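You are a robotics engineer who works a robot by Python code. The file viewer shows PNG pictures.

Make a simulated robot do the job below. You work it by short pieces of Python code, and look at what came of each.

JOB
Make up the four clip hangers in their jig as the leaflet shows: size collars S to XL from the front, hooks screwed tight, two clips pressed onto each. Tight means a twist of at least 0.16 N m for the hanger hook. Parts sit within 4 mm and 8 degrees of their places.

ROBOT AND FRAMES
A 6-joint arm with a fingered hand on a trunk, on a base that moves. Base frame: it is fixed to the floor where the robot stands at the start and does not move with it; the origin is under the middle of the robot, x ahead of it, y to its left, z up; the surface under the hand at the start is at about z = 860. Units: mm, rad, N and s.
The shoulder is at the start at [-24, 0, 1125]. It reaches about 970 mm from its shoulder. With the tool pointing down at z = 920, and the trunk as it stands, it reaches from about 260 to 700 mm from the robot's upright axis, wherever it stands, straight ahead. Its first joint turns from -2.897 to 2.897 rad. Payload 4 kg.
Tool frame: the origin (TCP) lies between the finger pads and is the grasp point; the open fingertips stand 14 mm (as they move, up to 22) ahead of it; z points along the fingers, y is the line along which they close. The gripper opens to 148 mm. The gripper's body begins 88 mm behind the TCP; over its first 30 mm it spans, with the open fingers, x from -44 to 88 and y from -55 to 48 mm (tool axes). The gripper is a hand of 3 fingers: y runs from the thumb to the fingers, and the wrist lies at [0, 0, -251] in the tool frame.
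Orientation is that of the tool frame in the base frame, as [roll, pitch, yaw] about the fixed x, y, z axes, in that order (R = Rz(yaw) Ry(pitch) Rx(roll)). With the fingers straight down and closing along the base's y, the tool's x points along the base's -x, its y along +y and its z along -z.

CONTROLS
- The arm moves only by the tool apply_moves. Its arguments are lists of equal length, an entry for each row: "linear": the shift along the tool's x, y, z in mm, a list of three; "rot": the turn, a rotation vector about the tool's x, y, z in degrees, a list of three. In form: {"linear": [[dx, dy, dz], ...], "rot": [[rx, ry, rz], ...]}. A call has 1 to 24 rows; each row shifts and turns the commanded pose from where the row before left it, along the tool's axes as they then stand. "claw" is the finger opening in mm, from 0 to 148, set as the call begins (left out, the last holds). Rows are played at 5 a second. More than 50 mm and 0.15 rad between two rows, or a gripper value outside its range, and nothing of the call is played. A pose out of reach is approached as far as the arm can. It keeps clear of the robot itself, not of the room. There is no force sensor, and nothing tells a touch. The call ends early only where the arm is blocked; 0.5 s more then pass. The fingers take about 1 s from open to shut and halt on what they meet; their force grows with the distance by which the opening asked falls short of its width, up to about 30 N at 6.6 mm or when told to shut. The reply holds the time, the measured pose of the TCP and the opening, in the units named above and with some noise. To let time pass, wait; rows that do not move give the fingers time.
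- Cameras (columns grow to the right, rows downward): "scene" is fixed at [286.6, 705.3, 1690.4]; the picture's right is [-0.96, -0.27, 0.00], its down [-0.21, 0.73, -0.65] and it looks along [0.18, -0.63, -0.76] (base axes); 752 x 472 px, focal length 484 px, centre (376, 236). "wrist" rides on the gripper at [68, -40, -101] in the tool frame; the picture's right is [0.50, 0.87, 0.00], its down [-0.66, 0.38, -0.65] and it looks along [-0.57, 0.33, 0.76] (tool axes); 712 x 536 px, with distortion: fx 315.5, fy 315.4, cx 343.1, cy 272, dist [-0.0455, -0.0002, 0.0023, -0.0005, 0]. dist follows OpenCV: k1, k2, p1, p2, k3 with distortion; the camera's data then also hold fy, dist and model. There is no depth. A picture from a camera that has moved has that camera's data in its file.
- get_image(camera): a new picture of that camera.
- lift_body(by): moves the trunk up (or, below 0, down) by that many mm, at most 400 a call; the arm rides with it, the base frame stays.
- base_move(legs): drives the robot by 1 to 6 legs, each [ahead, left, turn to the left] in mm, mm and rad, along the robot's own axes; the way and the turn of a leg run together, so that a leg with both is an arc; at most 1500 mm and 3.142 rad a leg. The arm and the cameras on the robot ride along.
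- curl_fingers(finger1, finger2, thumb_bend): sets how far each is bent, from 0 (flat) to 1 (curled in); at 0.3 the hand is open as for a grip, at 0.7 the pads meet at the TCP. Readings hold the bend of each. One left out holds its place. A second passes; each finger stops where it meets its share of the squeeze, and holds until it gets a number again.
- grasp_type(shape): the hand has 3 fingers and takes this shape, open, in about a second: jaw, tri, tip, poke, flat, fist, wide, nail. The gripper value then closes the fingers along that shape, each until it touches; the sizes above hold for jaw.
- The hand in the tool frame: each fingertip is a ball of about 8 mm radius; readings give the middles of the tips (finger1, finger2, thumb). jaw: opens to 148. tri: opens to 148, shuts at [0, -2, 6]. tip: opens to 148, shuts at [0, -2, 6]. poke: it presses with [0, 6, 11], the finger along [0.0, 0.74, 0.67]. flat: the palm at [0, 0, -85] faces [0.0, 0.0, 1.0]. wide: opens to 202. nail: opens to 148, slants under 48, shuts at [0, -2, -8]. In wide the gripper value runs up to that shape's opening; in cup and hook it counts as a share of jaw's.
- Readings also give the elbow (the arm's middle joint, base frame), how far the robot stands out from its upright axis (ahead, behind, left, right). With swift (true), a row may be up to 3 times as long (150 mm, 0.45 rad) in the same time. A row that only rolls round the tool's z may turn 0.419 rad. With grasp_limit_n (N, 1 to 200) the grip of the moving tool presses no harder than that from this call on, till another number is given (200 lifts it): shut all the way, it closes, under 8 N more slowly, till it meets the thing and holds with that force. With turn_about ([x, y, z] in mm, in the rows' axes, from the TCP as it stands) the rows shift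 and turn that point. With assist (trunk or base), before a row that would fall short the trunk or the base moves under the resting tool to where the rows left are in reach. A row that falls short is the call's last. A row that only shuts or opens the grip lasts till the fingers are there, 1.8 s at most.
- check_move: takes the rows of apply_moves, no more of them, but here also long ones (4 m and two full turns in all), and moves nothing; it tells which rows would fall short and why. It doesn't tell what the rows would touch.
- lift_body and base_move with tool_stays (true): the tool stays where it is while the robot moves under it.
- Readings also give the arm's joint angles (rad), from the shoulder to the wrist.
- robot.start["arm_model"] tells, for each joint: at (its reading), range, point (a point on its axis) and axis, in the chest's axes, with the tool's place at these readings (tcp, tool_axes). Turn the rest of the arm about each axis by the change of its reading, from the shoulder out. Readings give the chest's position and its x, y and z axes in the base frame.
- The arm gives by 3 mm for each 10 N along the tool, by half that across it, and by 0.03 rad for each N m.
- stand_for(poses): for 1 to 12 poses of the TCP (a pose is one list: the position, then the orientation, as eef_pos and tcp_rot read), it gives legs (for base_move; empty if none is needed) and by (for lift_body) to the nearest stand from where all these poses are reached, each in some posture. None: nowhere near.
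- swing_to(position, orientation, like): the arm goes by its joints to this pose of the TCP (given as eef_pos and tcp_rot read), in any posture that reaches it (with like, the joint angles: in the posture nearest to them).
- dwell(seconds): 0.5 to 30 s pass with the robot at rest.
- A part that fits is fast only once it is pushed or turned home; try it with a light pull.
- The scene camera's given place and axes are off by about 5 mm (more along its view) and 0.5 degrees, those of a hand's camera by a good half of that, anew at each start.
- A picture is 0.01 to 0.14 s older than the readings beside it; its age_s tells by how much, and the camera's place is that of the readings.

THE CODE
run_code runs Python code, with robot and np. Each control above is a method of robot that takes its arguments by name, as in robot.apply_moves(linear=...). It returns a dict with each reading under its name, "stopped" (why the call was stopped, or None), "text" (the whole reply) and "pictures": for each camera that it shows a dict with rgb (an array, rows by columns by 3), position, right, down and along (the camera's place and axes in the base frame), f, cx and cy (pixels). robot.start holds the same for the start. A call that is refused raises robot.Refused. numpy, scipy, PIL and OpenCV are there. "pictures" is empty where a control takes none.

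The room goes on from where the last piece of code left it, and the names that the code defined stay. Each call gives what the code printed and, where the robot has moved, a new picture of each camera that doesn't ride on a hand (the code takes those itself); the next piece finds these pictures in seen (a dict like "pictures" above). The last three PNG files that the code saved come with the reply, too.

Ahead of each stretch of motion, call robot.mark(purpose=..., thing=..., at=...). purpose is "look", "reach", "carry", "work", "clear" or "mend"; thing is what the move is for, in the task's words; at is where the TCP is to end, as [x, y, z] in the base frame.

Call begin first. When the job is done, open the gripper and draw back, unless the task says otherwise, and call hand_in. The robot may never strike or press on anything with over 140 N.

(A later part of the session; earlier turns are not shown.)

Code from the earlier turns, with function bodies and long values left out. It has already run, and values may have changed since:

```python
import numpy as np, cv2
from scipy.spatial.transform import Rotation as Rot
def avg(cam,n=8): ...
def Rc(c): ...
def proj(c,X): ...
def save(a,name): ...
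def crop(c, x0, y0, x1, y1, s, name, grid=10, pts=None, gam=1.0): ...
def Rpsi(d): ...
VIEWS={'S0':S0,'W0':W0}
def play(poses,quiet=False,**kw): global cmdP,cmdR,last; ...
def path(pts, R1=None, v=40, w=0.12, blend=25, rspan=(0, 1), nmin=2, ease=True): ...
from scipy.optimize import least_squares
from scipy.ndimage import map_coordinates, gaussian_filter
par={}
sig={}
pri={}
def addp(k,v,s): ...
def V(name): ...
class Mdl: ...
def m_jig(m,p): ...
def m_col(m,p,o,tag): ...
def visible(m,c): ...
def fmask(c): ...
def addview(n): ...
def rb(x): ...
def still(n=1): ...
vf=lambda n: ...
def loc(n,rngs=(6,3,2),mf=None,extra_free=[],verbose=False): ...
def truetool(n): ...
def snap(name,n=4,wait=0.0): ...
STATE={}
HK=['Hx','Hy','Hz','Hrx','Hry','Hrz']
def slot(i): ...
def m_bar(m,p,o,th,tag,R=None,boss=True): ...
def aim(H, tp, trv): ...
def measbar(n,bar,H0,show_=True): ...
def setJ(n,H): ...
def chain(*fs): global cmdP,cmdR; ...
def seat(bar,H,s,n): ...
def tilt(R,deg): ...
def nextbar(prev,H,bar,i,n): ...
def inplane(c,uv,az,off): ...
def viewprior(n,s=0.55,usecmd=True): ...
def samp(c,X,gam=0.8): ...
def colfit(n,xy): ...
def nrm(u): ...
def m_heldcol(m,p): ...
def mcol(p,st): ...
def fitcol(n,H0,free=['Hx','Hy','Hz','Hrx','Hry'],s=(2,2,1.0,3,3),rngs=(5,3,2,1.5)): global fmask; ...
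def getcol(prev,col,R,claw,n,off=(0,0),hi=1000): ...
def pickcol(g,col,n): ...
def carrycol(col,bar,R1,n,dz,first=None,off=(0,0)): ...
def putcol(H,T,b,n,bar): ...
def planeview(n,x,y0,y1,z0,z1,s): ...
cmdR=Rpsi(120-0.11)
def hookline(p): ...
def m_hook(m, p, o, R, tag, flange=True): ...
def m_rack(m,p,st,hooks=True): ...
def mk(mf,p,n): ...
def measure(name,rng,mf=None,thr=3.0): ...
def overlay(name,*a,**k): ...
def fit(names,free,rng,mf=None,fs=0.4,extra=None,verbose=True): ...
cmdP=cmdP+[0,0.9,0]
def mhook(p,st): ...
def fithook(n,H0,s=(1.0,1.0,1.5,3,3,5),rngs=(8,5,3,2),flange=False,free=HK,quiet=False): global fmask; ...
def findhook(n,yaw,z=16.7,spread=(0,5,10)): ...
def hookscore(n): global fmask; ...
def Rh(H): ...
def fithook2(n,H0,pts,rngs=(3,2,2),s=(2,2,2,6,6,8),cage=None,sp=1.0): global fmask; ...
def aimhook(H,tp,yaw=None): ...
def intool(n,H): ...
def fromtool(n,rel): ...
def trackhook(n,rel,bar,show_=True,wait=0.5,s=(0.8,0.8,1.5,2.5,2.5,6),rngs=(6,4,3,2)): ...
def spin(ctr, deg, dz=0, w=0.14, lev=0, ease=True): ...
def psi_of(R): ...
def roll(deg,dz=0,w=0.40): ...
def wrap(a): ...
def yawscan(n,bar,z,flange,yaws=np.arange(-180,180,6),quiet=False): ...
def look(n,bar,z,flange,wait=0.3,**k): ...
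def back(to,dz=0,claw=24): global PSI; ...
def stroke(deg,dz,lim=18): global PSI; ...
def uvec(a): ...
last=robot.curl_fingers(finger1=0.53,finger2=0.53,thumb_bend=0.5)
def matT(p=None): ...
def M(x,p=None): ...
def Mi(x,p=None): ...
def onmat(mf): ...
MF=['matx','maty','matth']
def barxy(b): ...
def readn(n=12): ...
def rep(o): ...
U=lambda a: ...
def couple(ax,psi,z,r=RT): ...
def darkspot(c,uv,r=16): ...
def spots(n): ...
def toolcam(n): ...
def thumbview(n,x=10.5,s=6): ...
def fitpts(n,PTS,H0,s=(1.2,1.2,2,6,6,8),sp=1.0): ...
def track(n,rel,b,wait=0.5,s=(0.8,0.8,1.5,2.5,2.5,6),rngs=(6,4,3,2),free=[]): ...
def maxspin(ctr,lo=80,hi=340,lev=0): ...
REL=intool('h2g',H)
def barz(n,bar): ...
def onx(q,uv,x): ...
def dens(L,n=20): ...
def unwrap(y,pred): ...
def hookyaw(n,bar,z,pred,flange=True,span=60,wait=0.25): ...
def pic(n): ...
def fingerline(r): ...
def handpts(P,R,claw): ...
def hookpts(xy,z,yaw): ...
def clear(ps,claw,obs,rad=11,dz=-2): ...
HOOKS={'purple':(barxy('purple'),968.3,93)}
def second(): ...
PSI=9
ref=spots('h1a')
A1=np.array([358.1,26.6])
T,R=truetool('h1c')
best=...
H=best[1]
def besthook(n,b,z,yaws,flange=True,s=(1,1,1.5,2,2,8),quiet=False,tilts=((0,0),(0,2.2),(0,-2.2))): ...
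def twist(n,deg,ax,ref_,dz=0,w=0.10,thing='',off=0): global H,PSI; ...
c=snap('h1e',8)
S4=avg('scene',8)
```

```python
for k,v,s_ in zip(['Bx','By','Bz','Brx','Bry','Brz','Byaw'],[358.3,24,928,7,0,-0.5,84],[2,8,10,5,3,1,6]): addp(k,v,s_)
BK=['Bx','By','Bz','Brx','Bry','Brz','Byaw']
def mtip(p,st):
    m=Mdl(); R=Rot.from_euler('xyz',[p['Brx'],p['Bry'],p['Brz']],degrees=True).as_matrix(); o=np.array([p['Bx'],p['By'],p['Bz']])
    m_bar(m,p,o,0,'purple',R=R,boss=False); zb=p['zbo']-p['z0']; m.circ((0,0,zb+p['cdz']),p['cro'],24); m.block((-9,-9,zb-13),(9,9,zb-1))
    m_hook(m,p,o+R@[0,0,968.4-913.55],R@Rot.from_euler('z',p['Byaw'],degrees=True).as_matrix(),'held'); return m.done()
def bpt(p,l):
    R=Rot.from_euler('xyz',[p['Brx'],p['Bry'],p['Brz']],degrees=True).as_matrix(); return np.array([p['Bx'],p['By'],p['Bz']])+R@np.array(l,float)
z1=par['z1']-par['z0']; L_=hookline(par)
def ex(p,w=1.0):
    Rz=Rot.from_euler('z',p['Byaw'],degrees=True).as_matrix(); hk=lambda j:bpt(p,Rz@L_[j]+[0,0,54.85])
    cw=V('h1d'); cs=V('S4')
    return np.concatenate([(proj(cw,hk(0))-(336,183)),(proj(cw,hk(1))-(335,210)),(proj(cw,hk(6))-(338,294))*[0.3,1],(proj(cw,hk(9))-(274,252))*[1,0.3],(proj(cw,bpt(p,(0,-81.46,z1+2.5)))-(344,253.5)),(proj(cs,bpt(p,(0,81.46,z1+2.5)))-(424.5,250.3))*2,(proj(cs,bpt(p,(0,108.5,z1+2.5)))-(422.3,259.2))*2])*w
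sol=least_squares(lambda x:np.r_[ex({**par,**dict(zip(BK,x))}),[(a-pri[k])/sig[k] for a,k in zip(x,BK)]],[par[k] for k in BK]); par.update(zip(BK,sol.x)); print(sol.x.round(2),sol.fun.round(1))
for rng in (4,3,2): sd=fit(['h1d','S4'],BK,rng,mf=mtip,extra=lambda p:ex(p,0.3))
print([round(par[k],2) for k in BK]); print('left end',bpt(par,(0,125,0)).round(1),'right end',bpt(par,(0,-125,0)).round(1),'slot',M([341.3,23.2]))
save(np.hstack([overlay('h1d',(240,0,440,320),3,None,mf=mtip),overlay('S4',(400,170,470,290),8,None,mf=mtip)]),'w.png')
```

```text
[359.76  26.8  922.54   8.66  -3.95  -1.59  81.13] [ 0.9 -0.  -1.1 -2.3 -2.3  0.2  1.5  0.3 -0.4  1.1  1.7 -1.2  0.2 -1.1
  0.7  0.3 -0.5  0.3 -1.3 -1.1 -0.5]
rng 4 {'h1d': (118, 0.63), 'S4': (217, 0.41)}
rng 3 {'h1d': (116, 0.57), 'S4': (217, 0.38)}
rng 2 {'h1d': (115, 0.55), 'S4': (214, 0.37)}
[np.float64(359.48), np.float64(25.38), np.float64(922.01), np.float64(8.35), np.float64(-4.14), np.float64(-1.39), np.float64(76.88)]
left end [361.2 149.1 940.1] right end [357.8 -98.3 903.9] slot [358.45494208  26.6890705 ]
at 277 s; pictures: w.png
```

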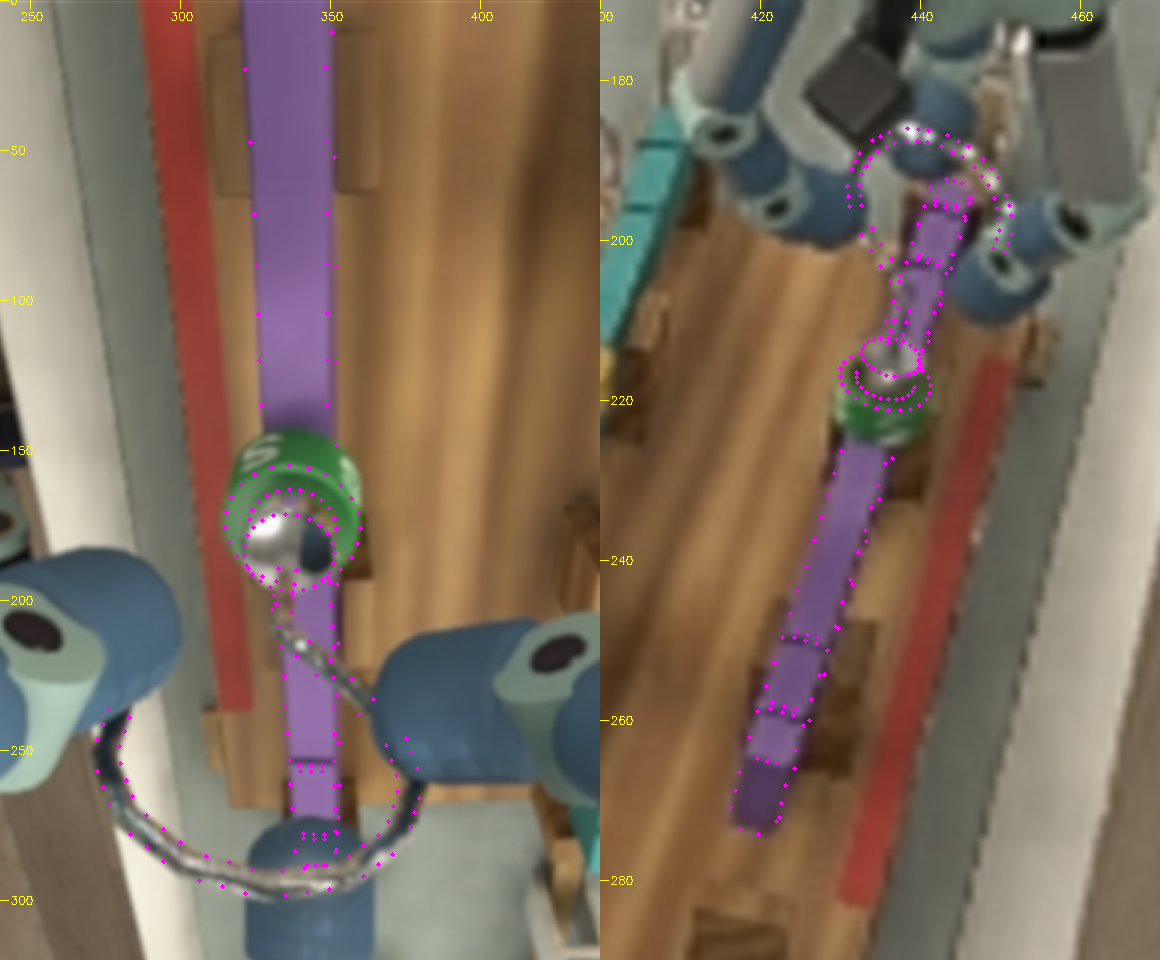

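```python
T,R=truetool('h1d'); tips=np.array(last['fingertips'])@R.T+T; print(T.round(1),tips.round(1))
Rz=Rot.from_euler('z',par['Byaw'],degrees=True).as_matrix(); Wp=np.array([bpt(par,Rz@q+[0,0,54.85]) for q in dens(hookline(par))])
for t in tips:
    d=np.linalg.norm(Wp-t,axis=1); j=d.argmin(); print(round(d[j],1),Wp[j].round(1),(Wp[j]-t).round(1))
print(np.array([bpt(par,Rz@q+[0,0,54.85]) for q in hookline(par)]).round(1))
for y in (-62,-38,38,62):
    print(y,[bpt(par,(e*5.8,y,0)).round(1) for e in (-1,1)],M([341.3-6.78,23.2+y]).round(1),M([341.3+6.78,23.2+y]).round(1))
save(np.hstack([crop(VIEWS['h1e'],290,0,390,110,7,None,gam=0.6),crop(VIEWS['h1c'],290,0,390,110,7,None,gam=0.6)]),'w.png')
```

```text
[ 358.1   12.4 1026.9] [[ 374.6   14.8 1025.5]
 [ 357.4  -14.3 1019.4]
 [ 334.9   27.2 1021.6]]
9.8 [ 372.     5.5 1024.2] [-2.6 -9.4 -1.3]
24.8 [ 371.4    6.1 1021.1] [14.  20.4  1.7]
11.5 [ 332.5   16.  1020.1] [ -2.5 -11.2  -1.5]
[[ 355.4   17.5  976.1]
 [ 353.9   14.6  995.9]
 [ 370.1    7.6 1014.4]
 [ 372.     5.5 1024.2]
 [ 369.1    4.6 1034. ]
 [ 362.1    5.1 1041.4]
 [ 352.6    7.  1044.6]
 [ 342.9    9.7 1042.9]
 [ 335.3   12.6 1036.7]
 [ 331.6   15.  1027.5]
 [ 332.8   16.4 1017.4]]
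-62 [array([352.9, -35.8, 912.6]), array([364.4, -36.1, 913.5])] [351.1 -35.2] [364.7 -35.4]
-38 [array([353.2, -12.1, 916.1]), array([364.8, -12.4, 916.9])] [351.3 -11.2] [364.9 -11.4]
38 [array([354.2,  63.1, 927.1]), array([365.8,  62.8, 927.9])] [352.   64.7] [365.6  64.6]
62 [array([354.5,  86.9, 930.6]), array([366.1,  86.6, 931.4])] [352.2  88.7] [365.8  88.6]
at 277 s; pictures: w.png
```

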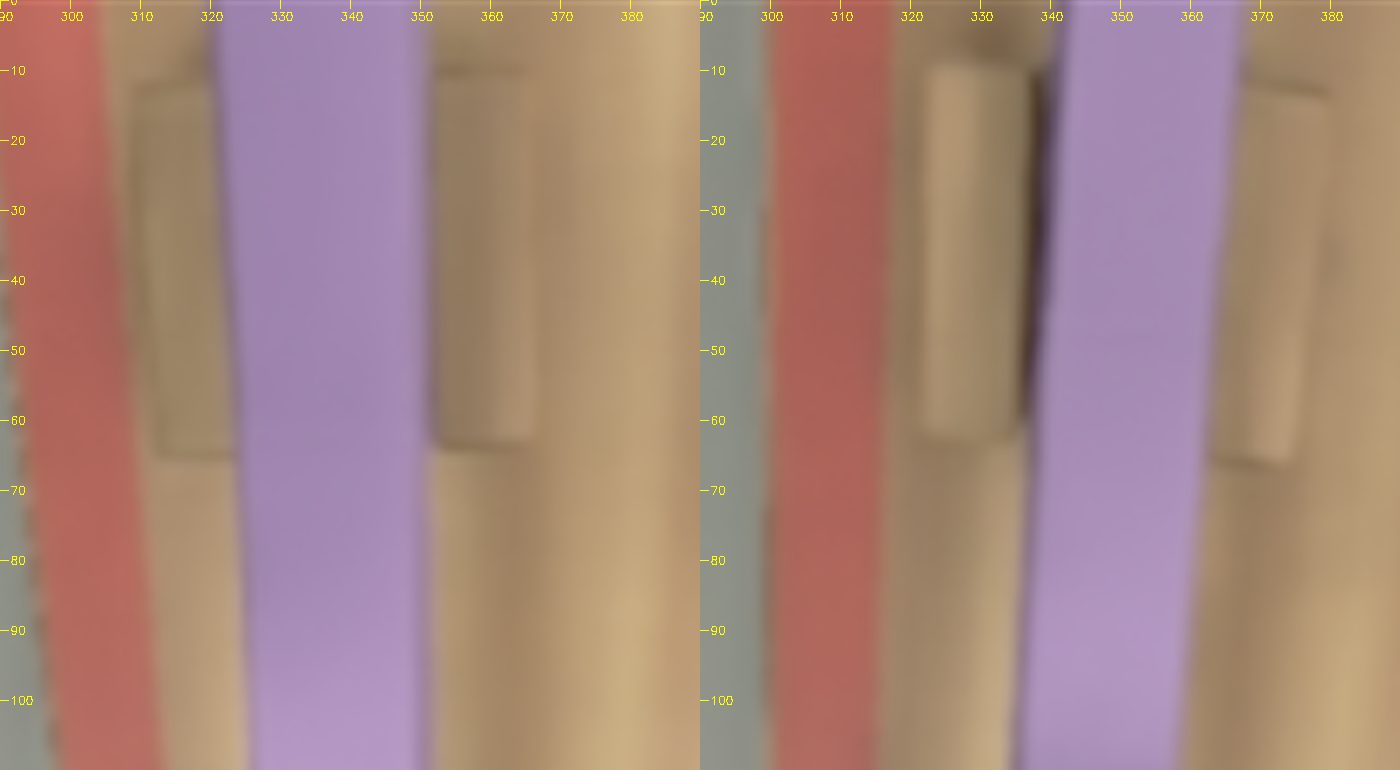

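```python
p1=cmdP+[0.5,22,-4]
robot.mark(purpose="mend",thing="purple bar",at=[round(float(v),1) for v in p1])
play(path([p1],v=4))
c=snap('h1f',8,0.4); loc('h1f',(4,2)); S5=avg('scene',8); S5['st']=dict(STATE); VIEWS['S5']=S5
overlay('h1f',(100,0,612,400),2,'w.png'); save(np.hstack([overlay('S5',(380,160,480,320),5,None),crop(S5,380,160,480,320,5,None,grid=20)]),'s.png')
```

```text
t 279.0 pos [358.6, 35.0, 1022.8] err [ 1.   0.3 -4.2] roterr [ 0.   -0.31  0.35] grip 37.8 bend [0.6, 0.6, 0.6] stop None
   tips [[24.4, 14.4, 5.6], [-22.9, 13.8, 7.5], [-0.7, -26.2, 6.8]] q [-0.52, 0.183, 0.0, 1.986, -0.089, 0.855, 1.145]
at 279 s; pictures: scene, w.png, s.png
```

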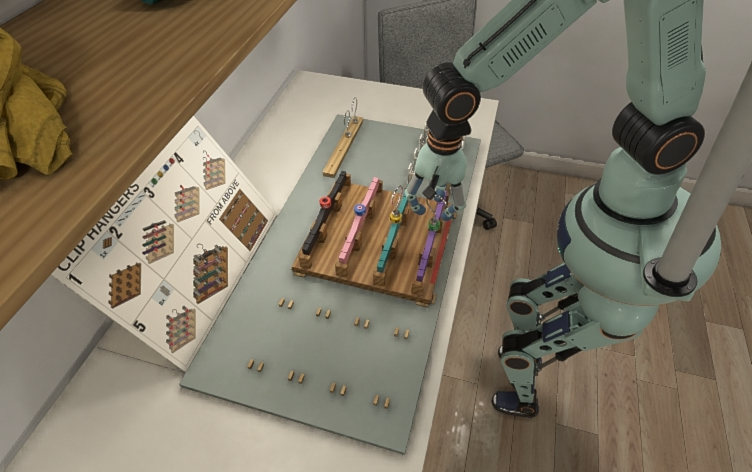

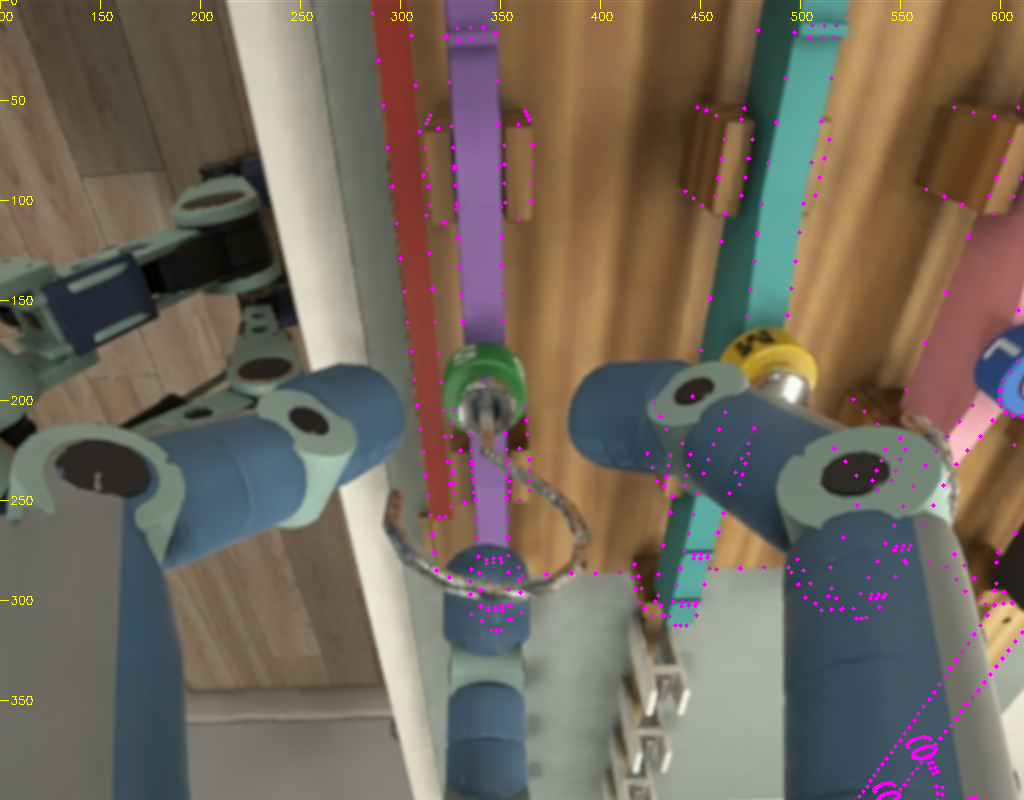

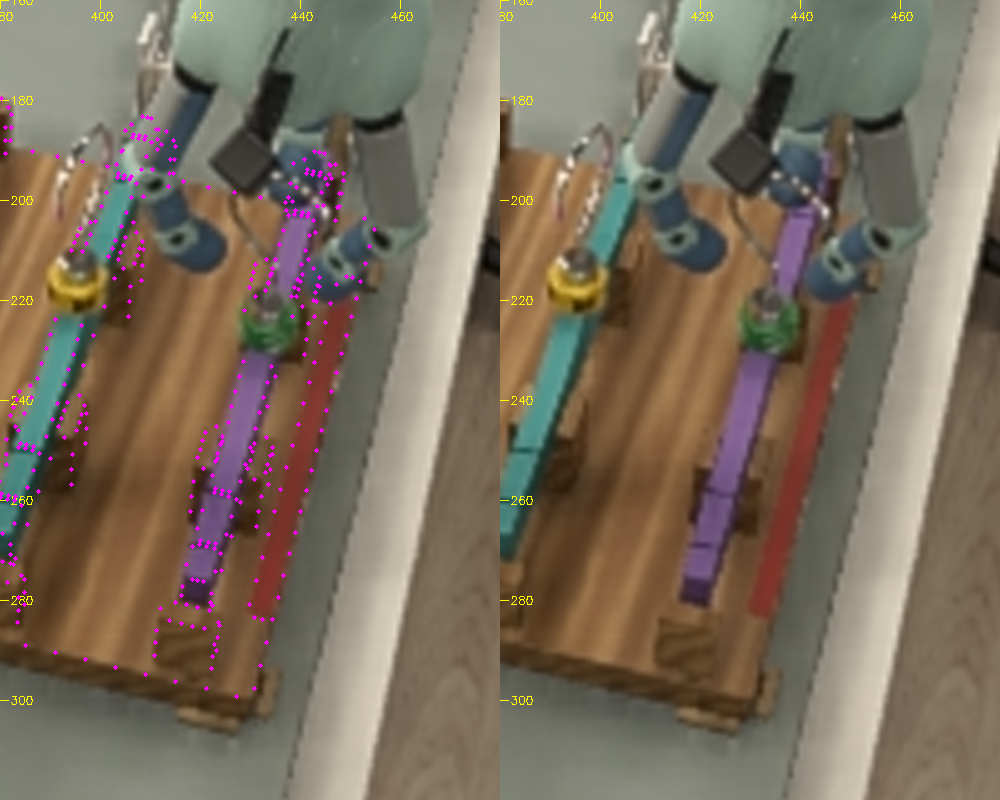

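```python
for k,v,s_ in zip(BK,[358.3,26,913.6,0,0,-0.5,78],[2,3,3,2,3,1,8]): addp(k,v,s_)
for rng in (6,4,3,2): sd=fit(['h1f','S5'],BK,rng,mf=mtip)
print([round(float(par[k]),2) for k in BK], 'slot',M([341.3,23.2]))
H=besthook('h1f',[358.3,26],968.3,[72,78,84])
q=Mi([par['Bx'],par['By']]); par['purpleJx'],par['purpleJy']=q; pri['purpleJx'],pri['purpleJy']=q
HOOKS['purple']=(barxy('purple'),968.3,H[5])
keep={k:par[k] for k in MF}
for rng in (2,1.5): fit(['S5'],MF,rng,fs=0.5,verbose=False)
print('mat by scene',[round(float(par[k]),2) for k in MF]); par.update(keep)
save(np.hstack([overlay('h1f',(240,0,440,320),3,None,mf=mtip),overlay('S5',(400,170,470,290),8,None,mf=mtip)]),'w.png')
```

```text
rng 6 {'h1f': (136, 0.43), 'S5': (221, 0.54)}
rng 4 {'h1f': (135, 0.37), 'S5': (221, 0.43)}
rng 3 {'h1f': (135, 0.38), 'S5': (220, 0.38)}
rng 2 {'h1f': (131, 0.39), 'S5': (219, 0.31)}
[358.21, 25.85, 914.64, -0.45, -0.06, -0.55, 78.26] slot [358.45494208  26.6890705 ]
h1f hook [358.25, 25.45, 969.4, -1.05, -0.29, 79.28] score 88
mat by scene [16.99, 2.31, -0.6]
at 279 s; pictures: w.png
```

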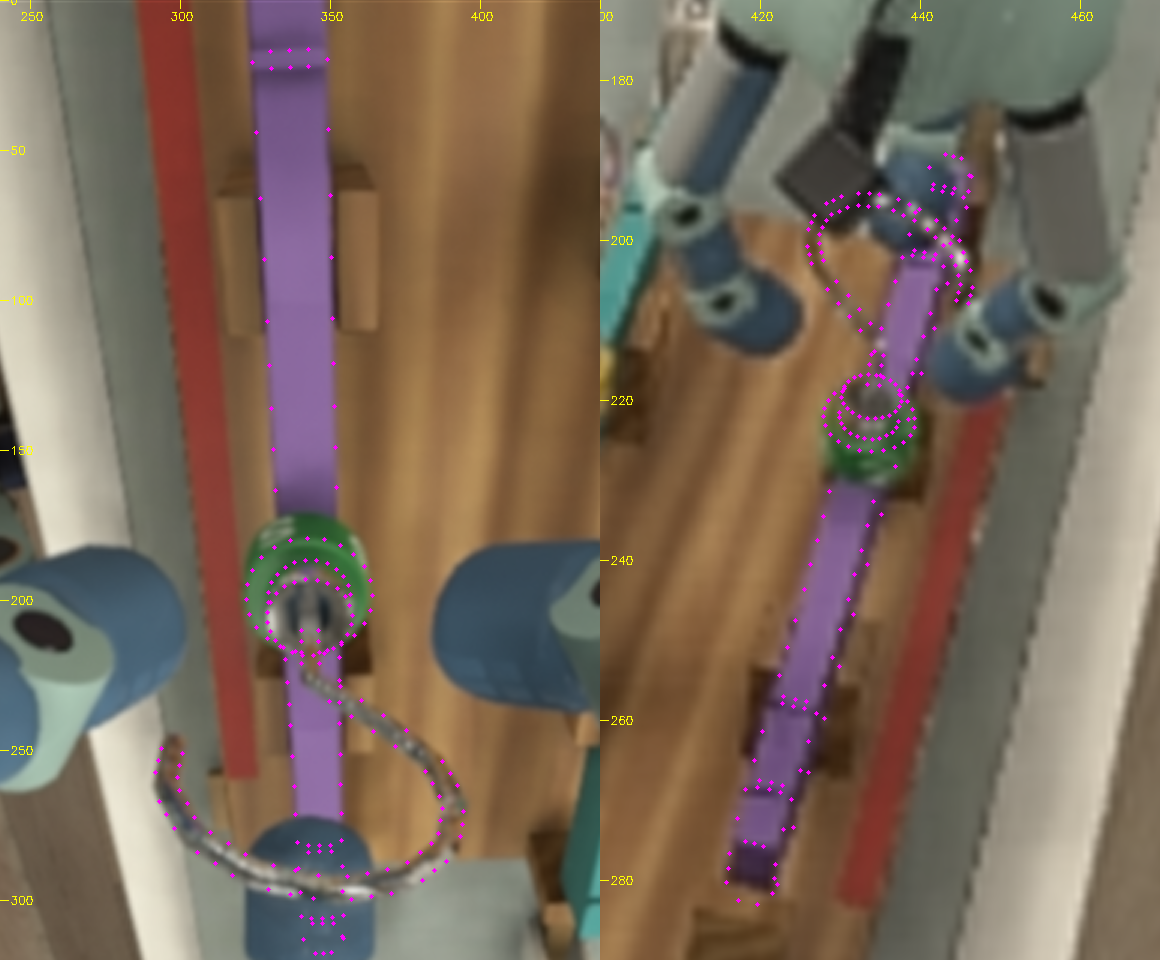

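```python
h=M([par['hk2x'],par['hk2y']])
pts=[np.r_[cmdP[:2],1076],np.r_[h+[-15,16],1035],np.r_[h,988]]
ps=path(pts,Rpsi(60),v=45,w=0.14,blend=[14,35],rspan=(0.09,0.92))
cl=clear(ps,42,[hookpts(*HOOKS[k]) for k in HOOKS],dz=-4.5); print(len(ps),cl.T); assert cl.min()>2
robot.mark(purpose="reach",thing="hook for the pink hanger",at=[round(float(h[0]),1),round(float(h[1]),1),908])
play(ps,claw=46); PSI=60
c=snap('h3a',6,0.4)
for k in ['hk2x','hk2y','hk3x','hk3y']: pri[k]=par[k]; sig[k]=0.7
sd=loc('h3a',extra_free=['hk2x','hk2y','hk3x','hk3y'],verbose=True); T,R=truetool('h3a'); print((T-cmdP).round(2),np.degrees(Rot.from_matrix(R@cmdR.T).as_rotvec()).round(2),M([par['hk2x'],par['hk2y']])-h)
overlay('h3a',(100,0,712,400),2,'w.png')
```

```text
17 [[ 10.9  13.2  15.4  24.   51.4  83.7 118.9 155.1 183.4 209.  235.7 263.8
  293.3 323.3 346.3 355.  358.1]
 [ 42.   50.2  35.5  19.   26.2  49.3  77.1 106.4 134.2 159.8 186.8 215.3
  245.3 276.  299.4 307.8 310.9]]
t 282.9 pos [656.8, -297.5, 984.6] err [ 0.7  1.6 -3.4] roterr [ 0.03 -0.02  0.29] grip 45.2 bend [0.58, 0.58, 0.58] stop None
   tips [[27.0, 16.9, 5.6], [-26.8, 14.5, 6.1], [0.9, -31.1, 6.4]] q [0.19, 0.944, 0.0, 0.707, 0.026, 1.358, -1.248]
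rng 6 {'h3a': (183, 0.66)}
rng 3 {'h3a': (183, 0.53)}
rng 2 {'h3a': (180, 0.37)}
[ 2.06  1.05 -3.83] [ 0.14 -0.11  0.27] [0.08463456 0.75600287]
at 283 s; pictures: scene, w.png
```

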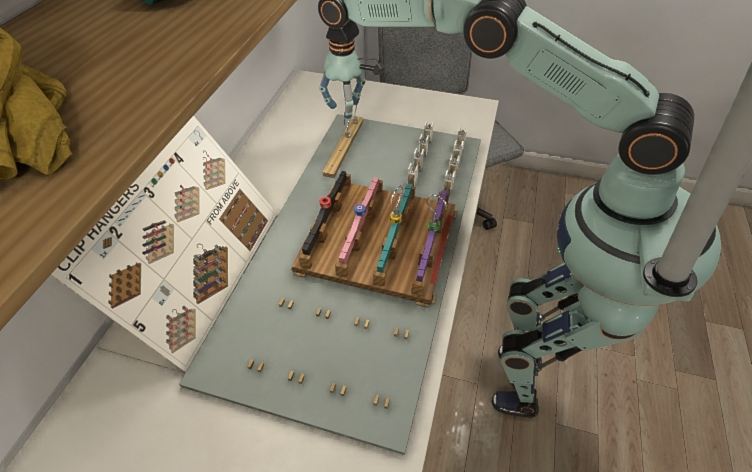

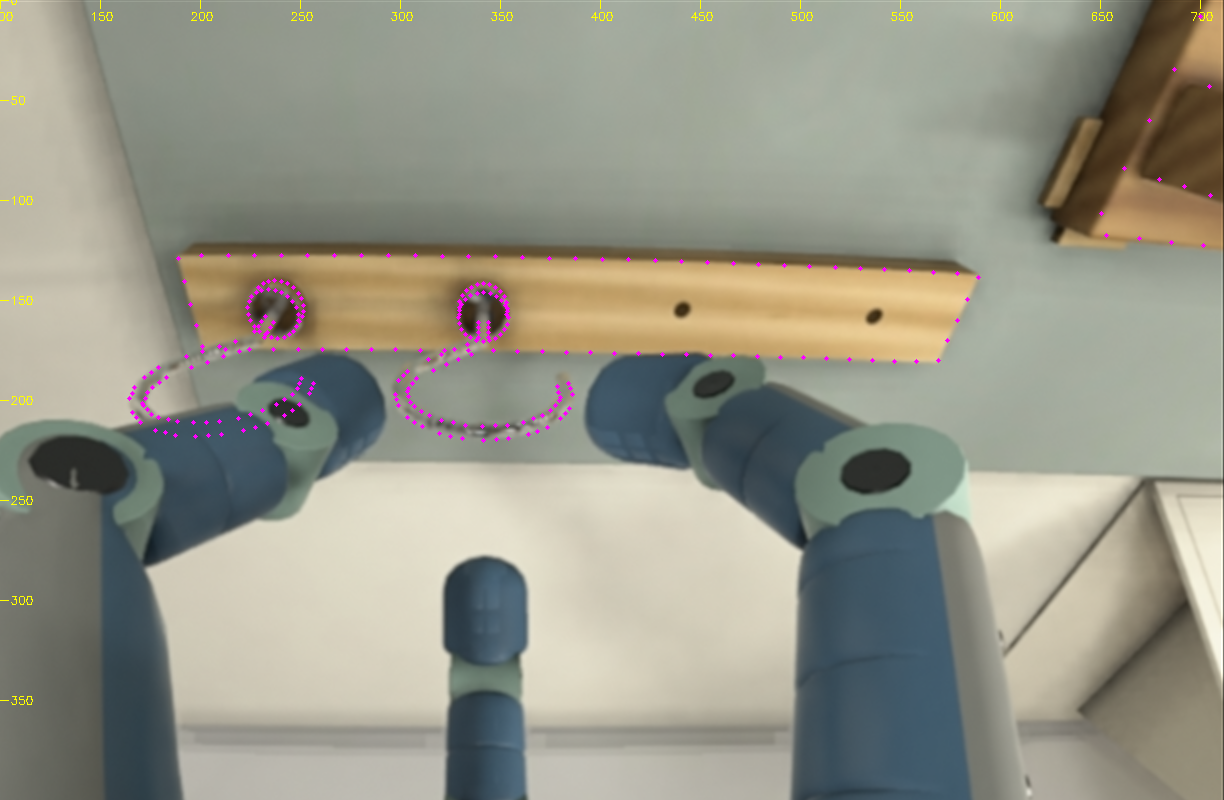

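```python
def pickhook(tag,i,err):
    global H,REL
    h=M([par['hk%dx'%i],par['hk%dy'%i]])
    play(path([np.r_[h-err[:2],908-err[2]]],v=22))
    n=tag+'b'; c=snap(n,6,0.4); sd=loc(n,(4,2,2)); T,R=truetool(n); print((T-cmdP).round(2))
    H=fithook(n,[h[0],h[1],890.8,0,0,-0.5],flange=True,s=(1,1,1,2,2,5),rngs=(6,4,3,2)); d=T-H[:3]-[0,0,16.6]; print('off',d.round(2),hookscore(n))
    im=overlay(n,(200,160,490,470),2.0,None,mf=mhook,gam=0.7)
    if hookscore(n)<60 or abs(d).max()>3.5: save(im,'w.png'); return False
    if np.linalg.norm(d[:2])>1.0 or abs(d[2])>1.0: play([(cmdP-d,cmdR)],quiet=True)
    play(still(1),claw=0,grasp_limit_n=10)
    n=tag+'c'; c=snap(n,6,0.3); addview(n)
    H=inhand(n); REL=intool(n,H)
    save(np.hstack([im,overlay(n,(200,160,490,470),2.0,None,mf=mhook,gam=0.7)]),'w.png'); return True
def inhand(n,yaw=None,tl=(-7,-3.5,0,3.5,7),dz=16.8,top=4):
    # search over leans about the fingertips, then refine the best few
    T,R=truetool(n); c=V(n); G=cv2.GaussianBlur(c['rgb'].astype(np.float32),(0,0),1.0); gx=cv2.Sobel(G,cv2.CV_32F,1,0)/8; gy=cv2.Sobel(G,cv2.CV_32F,0,1)/8; E=np.minimum(np.sqrt((gx**2+gy**2).sum(2)/3),14); E=cv2.GaussianBlur(E,(0,0),2.0)
    Ls=dens(hookline(par)[1:],6); yaw=psi_of(R)-60 if yaw is None else yaw; cand=[]
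    for rx in np.arange(-9,9.1,1.5):
        for ry in np.arange(-9,9.1,1.5):
            for dy in (-6,0,6):
                Rw=Rh([0,0,0,rx,ry,yaw+dy]); o=T+R@[0.8,0.3,6.6]-Rw@[0,0,dz-6.6]; uv=proj(c,Ls@Rw.T+o)
                cand.append((np.sqrt(map_coordinates(E,[uv[:,1],uv[:,0]],order=1)).mean(),np.r_[o,rx,ry,yaw+dy]))
    cand.sort(key=lambda a:-a[0]); best=None
    for s_,H0 in cand[:top]:
        Hn=fithook(n,H0,s=(1,1,1.5,3,3,4),rngs=(4,3,2,2),quiet=True); sc=hookscore(n)
        if best is None or sc>best[0]: best=(sc,Hn)
    Hn=best[1]; par.update(zip(HK,Hn)); print(n,'hook',Hn.round(2).tolist(),'in tool',(R.T@(Hn[:3]-T)).round(2),'score',round(best[0])); return Hn
print(inhand('h2d').round(2))
ok=pickhook('h3',2,np.array([1.9,1.4,-4.7])); print(ok)
```

```text
h2d hook [437.78, 28.45, 987.04, 1.58, 7.78, -94.08] in tool [-0.04 -1.3  16.7 ] score 55
[437.78  28.45 987.04   1.58   7.78 -94.08]
t 284.5 pos [655.5, -298.9, 908.6] err [ 1.2  0.8 -4.1] roterr [ 0.03 -0.02  0.29] grip 45.2 bend [0.58, 0.58, 0.58] stop None
   tips [[27.0, 16.9, 5.6], [-26.8, 14.5, 6.1], [0.9, -31.1, 6.4]] q [0.188, 1.007, 0.0, 0.799, 0.028, 1.203, -1.25]
[ 2.3   0.86 -3.66]
h3b hook [655.82, -298.58, 891.21, -0.06, -0.89, -0.53] in tool [ 0.87 -0.13 17.83] sd [0.2  0.16 0.24 0.21 0.29 0.61] n 94
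off [ 0.79 -0.29  1.23] 85.10072180628777
t 287.0 pos [655.4, -297.2, 908.9] err [ 1.9  2.2 -2.6] roterr [-0.03 -0.12  0.29] grip 0.0 bend [0.68, 0.69, 0.7] stop None
   tips [[9.0, 4.9, 6.8], [-7.4, 4.9, 5.5], [0.5, -5.9, 6.1]] q [0.188, 1.004, 0.0, 0.806, 0.028, 1.197, -1.251]
h3c hook [654.8, -299.0, 891.35, -6.89, 2.06, 0.39] in tool [ 0.16 -1.17 16.8 ] score 55
True
at 287 s; pictures: scene, w.png
```

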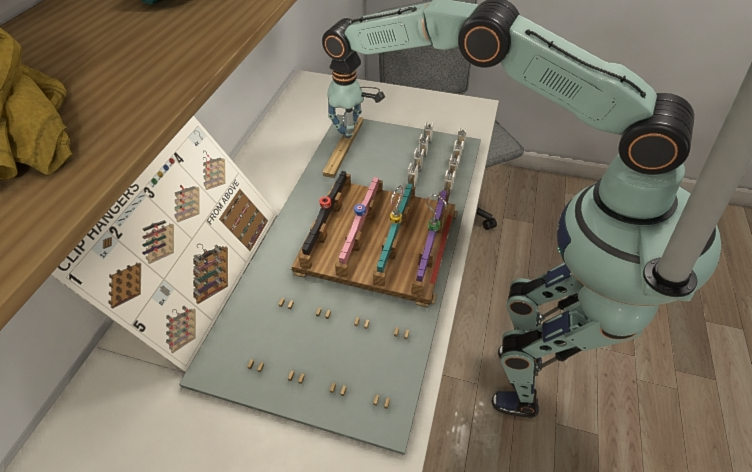

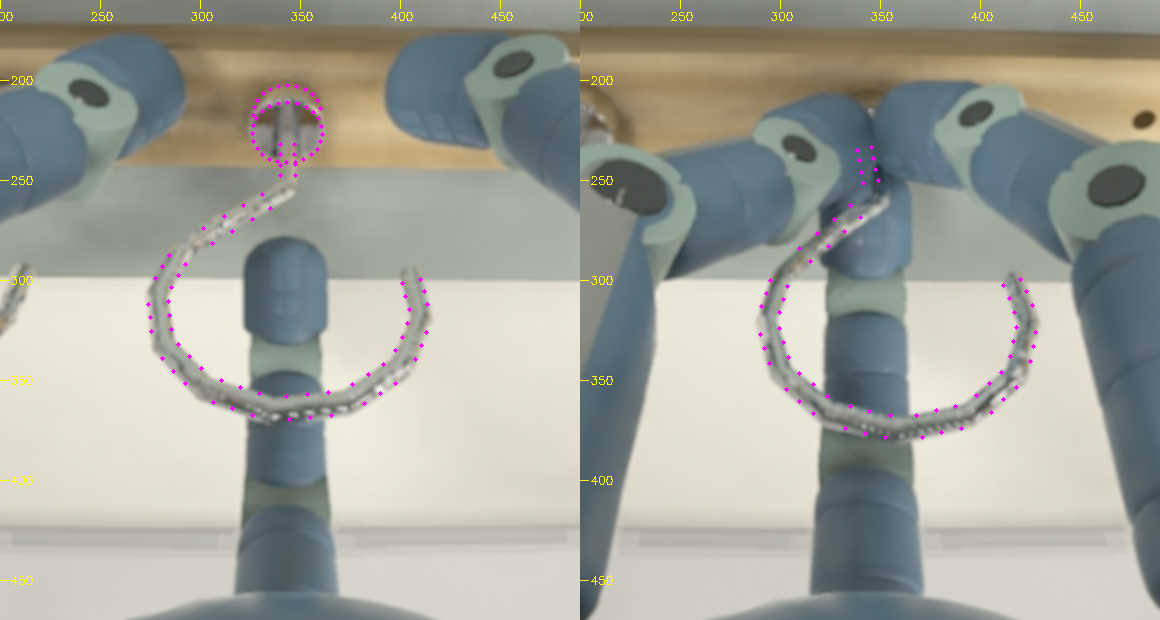

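```python
def refine(n,H0,elbow,cage=(1.3,0.7,6.9)):
    cc=V(n); T,R=truetool(n); L=hookline(par); global fmask
    def ex(p):
        Hh=np.array([p[k] for k in HK]); X=L@Rh(Hh).T+Hh[:3]
        return np.r_[(proj(cc,X[1])-elbow)/0.6,(R.T@(Hh[:3]+Rh(Hh)@[0,0,10]-T)-cage)/[0.6,0.6,0.8]]
    for k,v,s_ in zip(HK,H0,(2,2,2,5,5,6)): addp(k,v,s_)
    fm=fmask
    def nm(c):
        Mk=np.zeros(c['rgb'].shape[:2],np.uint8); Mk[452:]=1; Mk[:262,335:370]=1; return Mk
    fmask=nm; VIEWS[n]['st']['_fl']=False
    try:
        for rng in (3,2,2): sd=fit([n],HK,rng,mf=mhook,verbose=False,fs=0.8,extra=ex)
    finally: fmask=fm
    Hh=np.array([par[k] for k in HK]); print('refined',Hh.round(2).tolist(),'res',ex(par).round(1),'score',round(hookscore(n))); return Hh
_=refine('h2d',[437.78,28.45,987.04,1.58,7.78,-94.08],(350,256))
H=refine('h3c',H,(349.5,259)); REL=intool('h3c',H); STATE['hk2']='hand'
im0=overlay('h3c',(270,190,450,400),3.5,None,mf=mhook,gam=0.7)
def hover(bar,yaw,err,zf=984.0):
    # command pose that stands the held hook upright over the boss
    b=barxy(bar); Rw=Rot.from_euler('z',yaw,degrees=True).as_matrix(); R1=Rw@REL[1].T; return np.r_[b,zf]-R1@REL[0]-err,R1
p1,R1=hover('pink',-78,np.array([0,0.3,-4.2]),985); print(p1,psi_of(R1))
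ps=chain(lambda:path([cmdP+[0,0,14]],v=7,ease=False),lambda:path([np.r_[cmdP[:2],1016],np.r_[p1[:2]+[8,-18],1016],p1],R1,v=40,w=0.13,blend=[50,10],rspan=(0.15,0.95)))
cl=clear(ps,0,[hookpts(*HOOKS[k]) for k in HOOKS],dz=-4.5); print(len(ps),cl.min(0)); assert cl.min()>2
robot.mark(purpose="carry",thing="hook for the pink hanger",at=[round(float(v),1) for v in p1+[0,0,-11]])
play(ps); PSI=round(psi_of(cmdR))
H=track('h3d',REL,'pink',rngs=(6,4,3,2),free=['pinkJx','pinkJy']); save(im0,'w0.png')
```

```text
refined [439.53, 28.96, 986.74, 2.1, 5.8, -93.7] res [-0.5  0.2  0.6  0.3  0.2] score 55
refined [655.14, -297.28, 891.5, -4.76, 1.34, 1.17] res [-0.4 -0.7 -0.7  1.1 -0.3] score 55
[ 517.08461011   25.23174082 1005.73022186] -19.03585088287998
18 [88.7 20.6]
t 291.1 pos [517.7, 24.4, 1002.3] err [ 0.6 -0.8 -3.4] roterr [0.24 0.13 0.11] grip 0.0 bend [0.68, 0.69, 0.7] stop None
   tips [[9.0, 4.9, 6.8], [-7.8, 4.4, 7.1], [0.5, -5.9, 6.1]] q [-0.377, 0.487, 0.0, 1.539, -0.108, 0.916, 0.763]
h3d tool-cmd [-0.03  0.59 -2.87] rot [0.21 0.03 0.12] hook [0.29, 0.19, 986.8, -0.13, 0.35, -80.7] pred [0.3, 0.1, 986.3, 0.2, 0.0, -77.9] score 35
at 291 s; pictures: scene, w.png, w0.png
```

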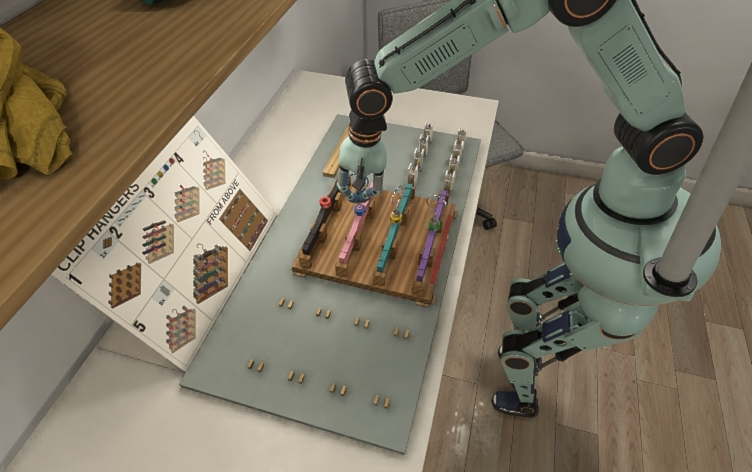

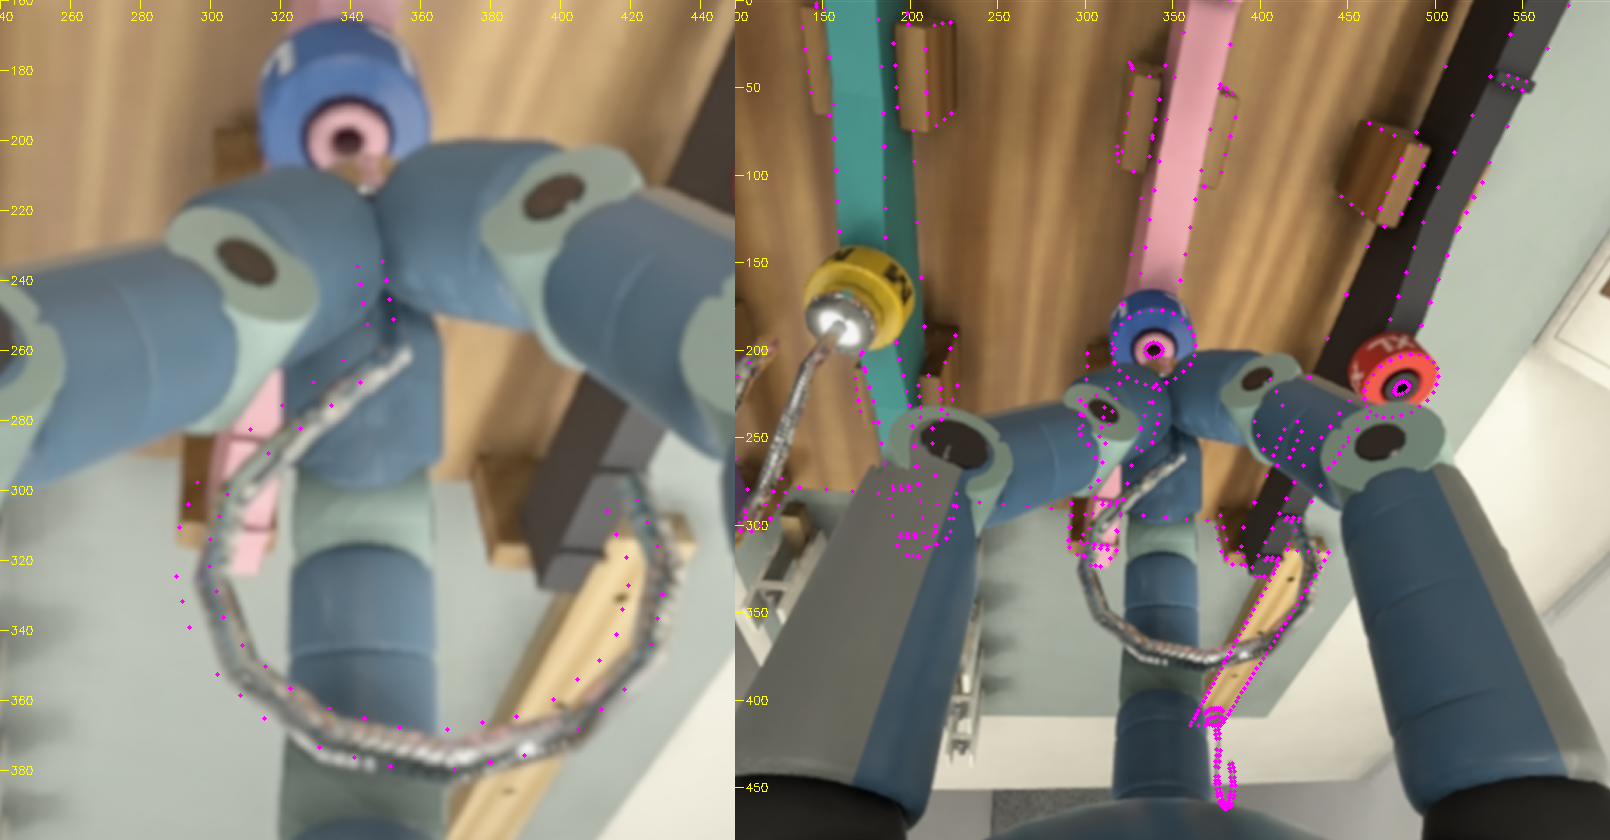

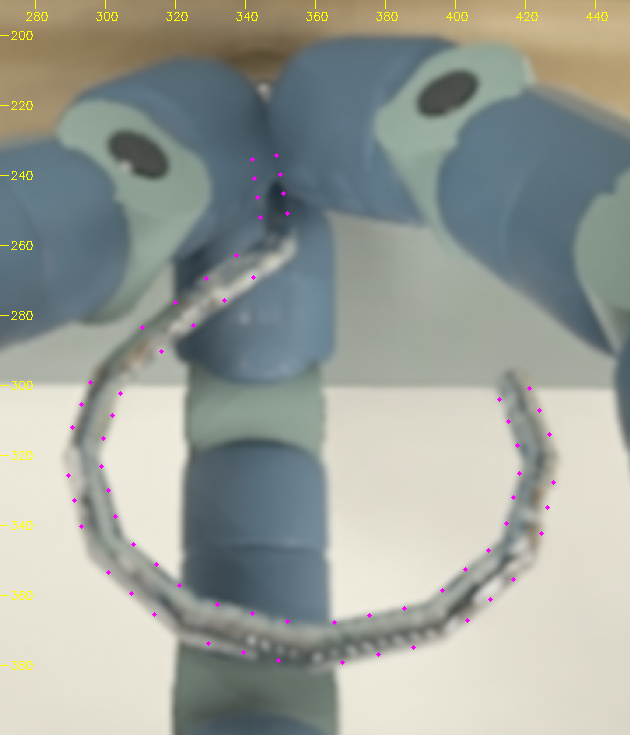

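```python
PTS={1:(353,261),2:(306,298),3:(300,323),4:(308,349),5:(332,369),6:(369,377),7:(403,368),8:(426,345),9:(429,320),10:(419,297)}
n='h3d'; Hp,res=fitpts(n,PTS,fromtool(n,REL)); print(Hp.round(2).tolist(),res.round(1))
H=refine(n,Hp,(353,261),cage=(0.6,0.9,6.9)); REL=intool(n,H); print('to boss',(H[:2]-barxy('pink')).round(2), 'stem at tips',(REL[0]+REL[1]@[0,0,10]).round(2))
def flpic(n,H):
    cc=V(n); th=np.radians(np.arange(0,360,10)); X=np.c_[8*np.cos(th),8*np.sin(th),0*th]; fl=np.vstack([X,X+[0,0,-7.8]])@Rh(H).T+H[:3]
    save(np.hstack([overlay(n,(270,160,450,400),3.5,None,mf=mhook,gam=0.7),crop(cc,310,168,380,238,12,None,gam=0.7,pts=proj(cc,fl))]),'w.png')
flpic(n,H)
```

```text
[519.57, 25.65, 986.45, 0.0, 2.07, -77.12] [-1.3 -1.   0.9  1.2 -0.5 -0.2 -0.3 -0.5  0.6  0.  -0.5 -0.5  0.2 -0.4
 -0.7  1.1  1.   0.1  0.3 -0.2]
refined [519.96, 25.43, 986.33, 0.39, 1.86, -76.53] res [-1.2 -0.7 -0.2  2.9 -0.1] score 50
to boss [ 1.07 -0.74] stem at tips [0.47 2.65 6.79]
at 291 s; pictures: w.png
```

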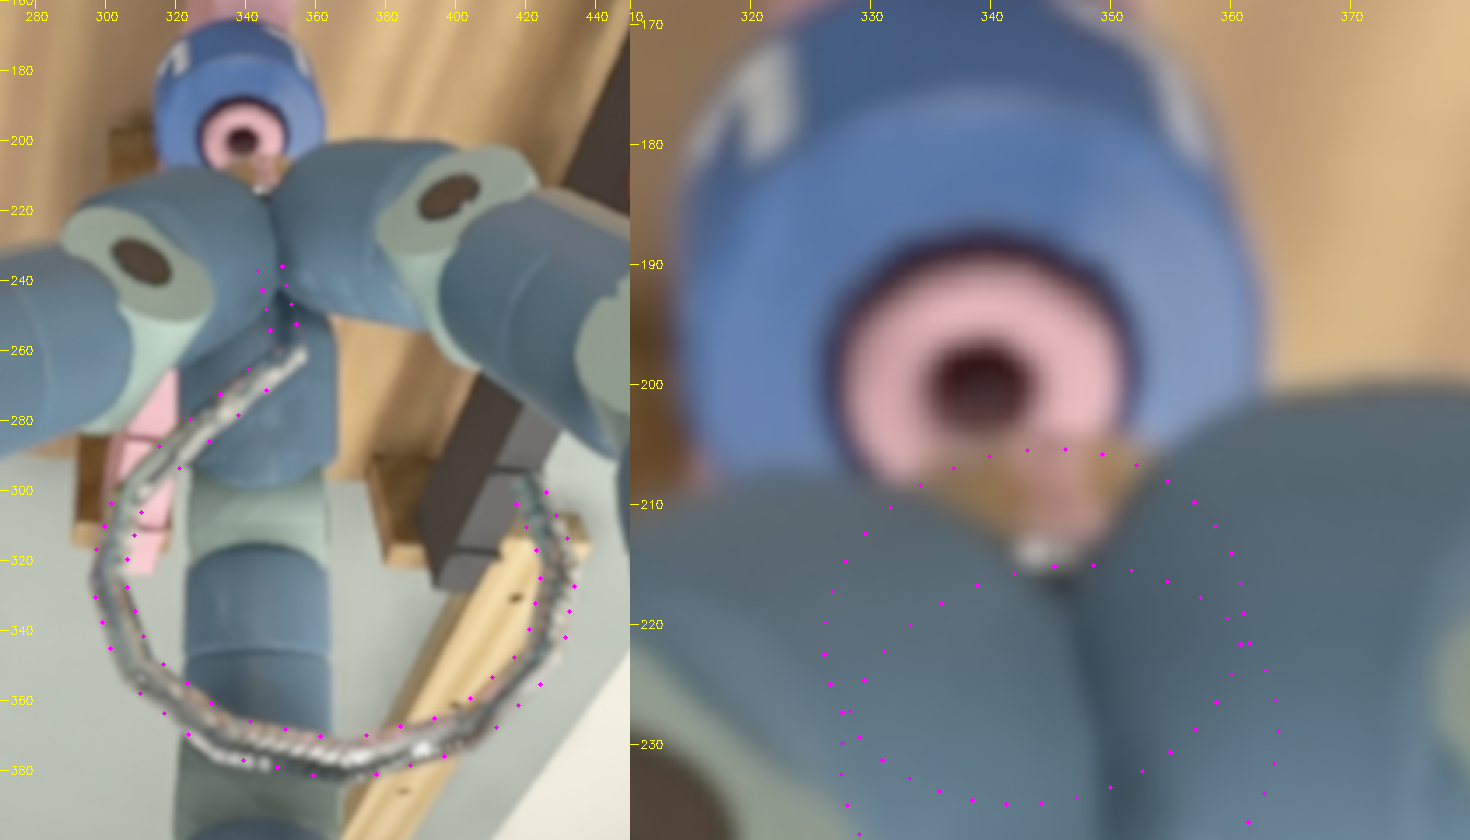

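```python
def insert(bar,n):
    global H,REL
    b=barxy(bar); p1,R1=aimhook(H,np.r_[b,982.0])
    robot.mark(purpose="work",thing="hook of the %s hanger"%bar,at=[round(float(v),1) for v in p1+[0,0,-11.6]])
    play(chain(lambda:path([p1],R1,v=3,w=0.03,ease=False),lambda:path([p1+[0,0,-11.6]],v=3)))
    H=track(n,REL,bar,rngs=(4,3,2),free=[bar+'Jx',bar+'Jy']); print('bar moved',barxy(bar)-b)
H=(H+Hp)/2; REL=intool('h3d',H)
insert('pink','h3e')
```

```text
t 293.1 pos [516.3, 25.4, 990.9] err [ 0.8 -0.5  1.3] roterr [ 0.13 -0.22  0.23] grip 0.0 bend [0.68, 0.69, 0.7] stop None
   tips [[9.0, 4.9, 6.8], [-7.0, 5.7, 5.7], [-0.3, -5.3, 5.4]] q [-0.387, 0.483, 0.0, 1.592, -0.145, 0.836, 0.799]
h3e tool-cmd [-0.23  0.2   0.75] rot [ 0.08 -0.25  0.18] hook [0.22, -0.02, 974.15, -0.81, -0.16, -77.19] pred [-0.3, 0.1, 974.0, -0.1, -0.3, -76.8] score 48
bar moved [ 0.10034145 -0.55424333]
at 293 s; pictures: scene, w.png
```

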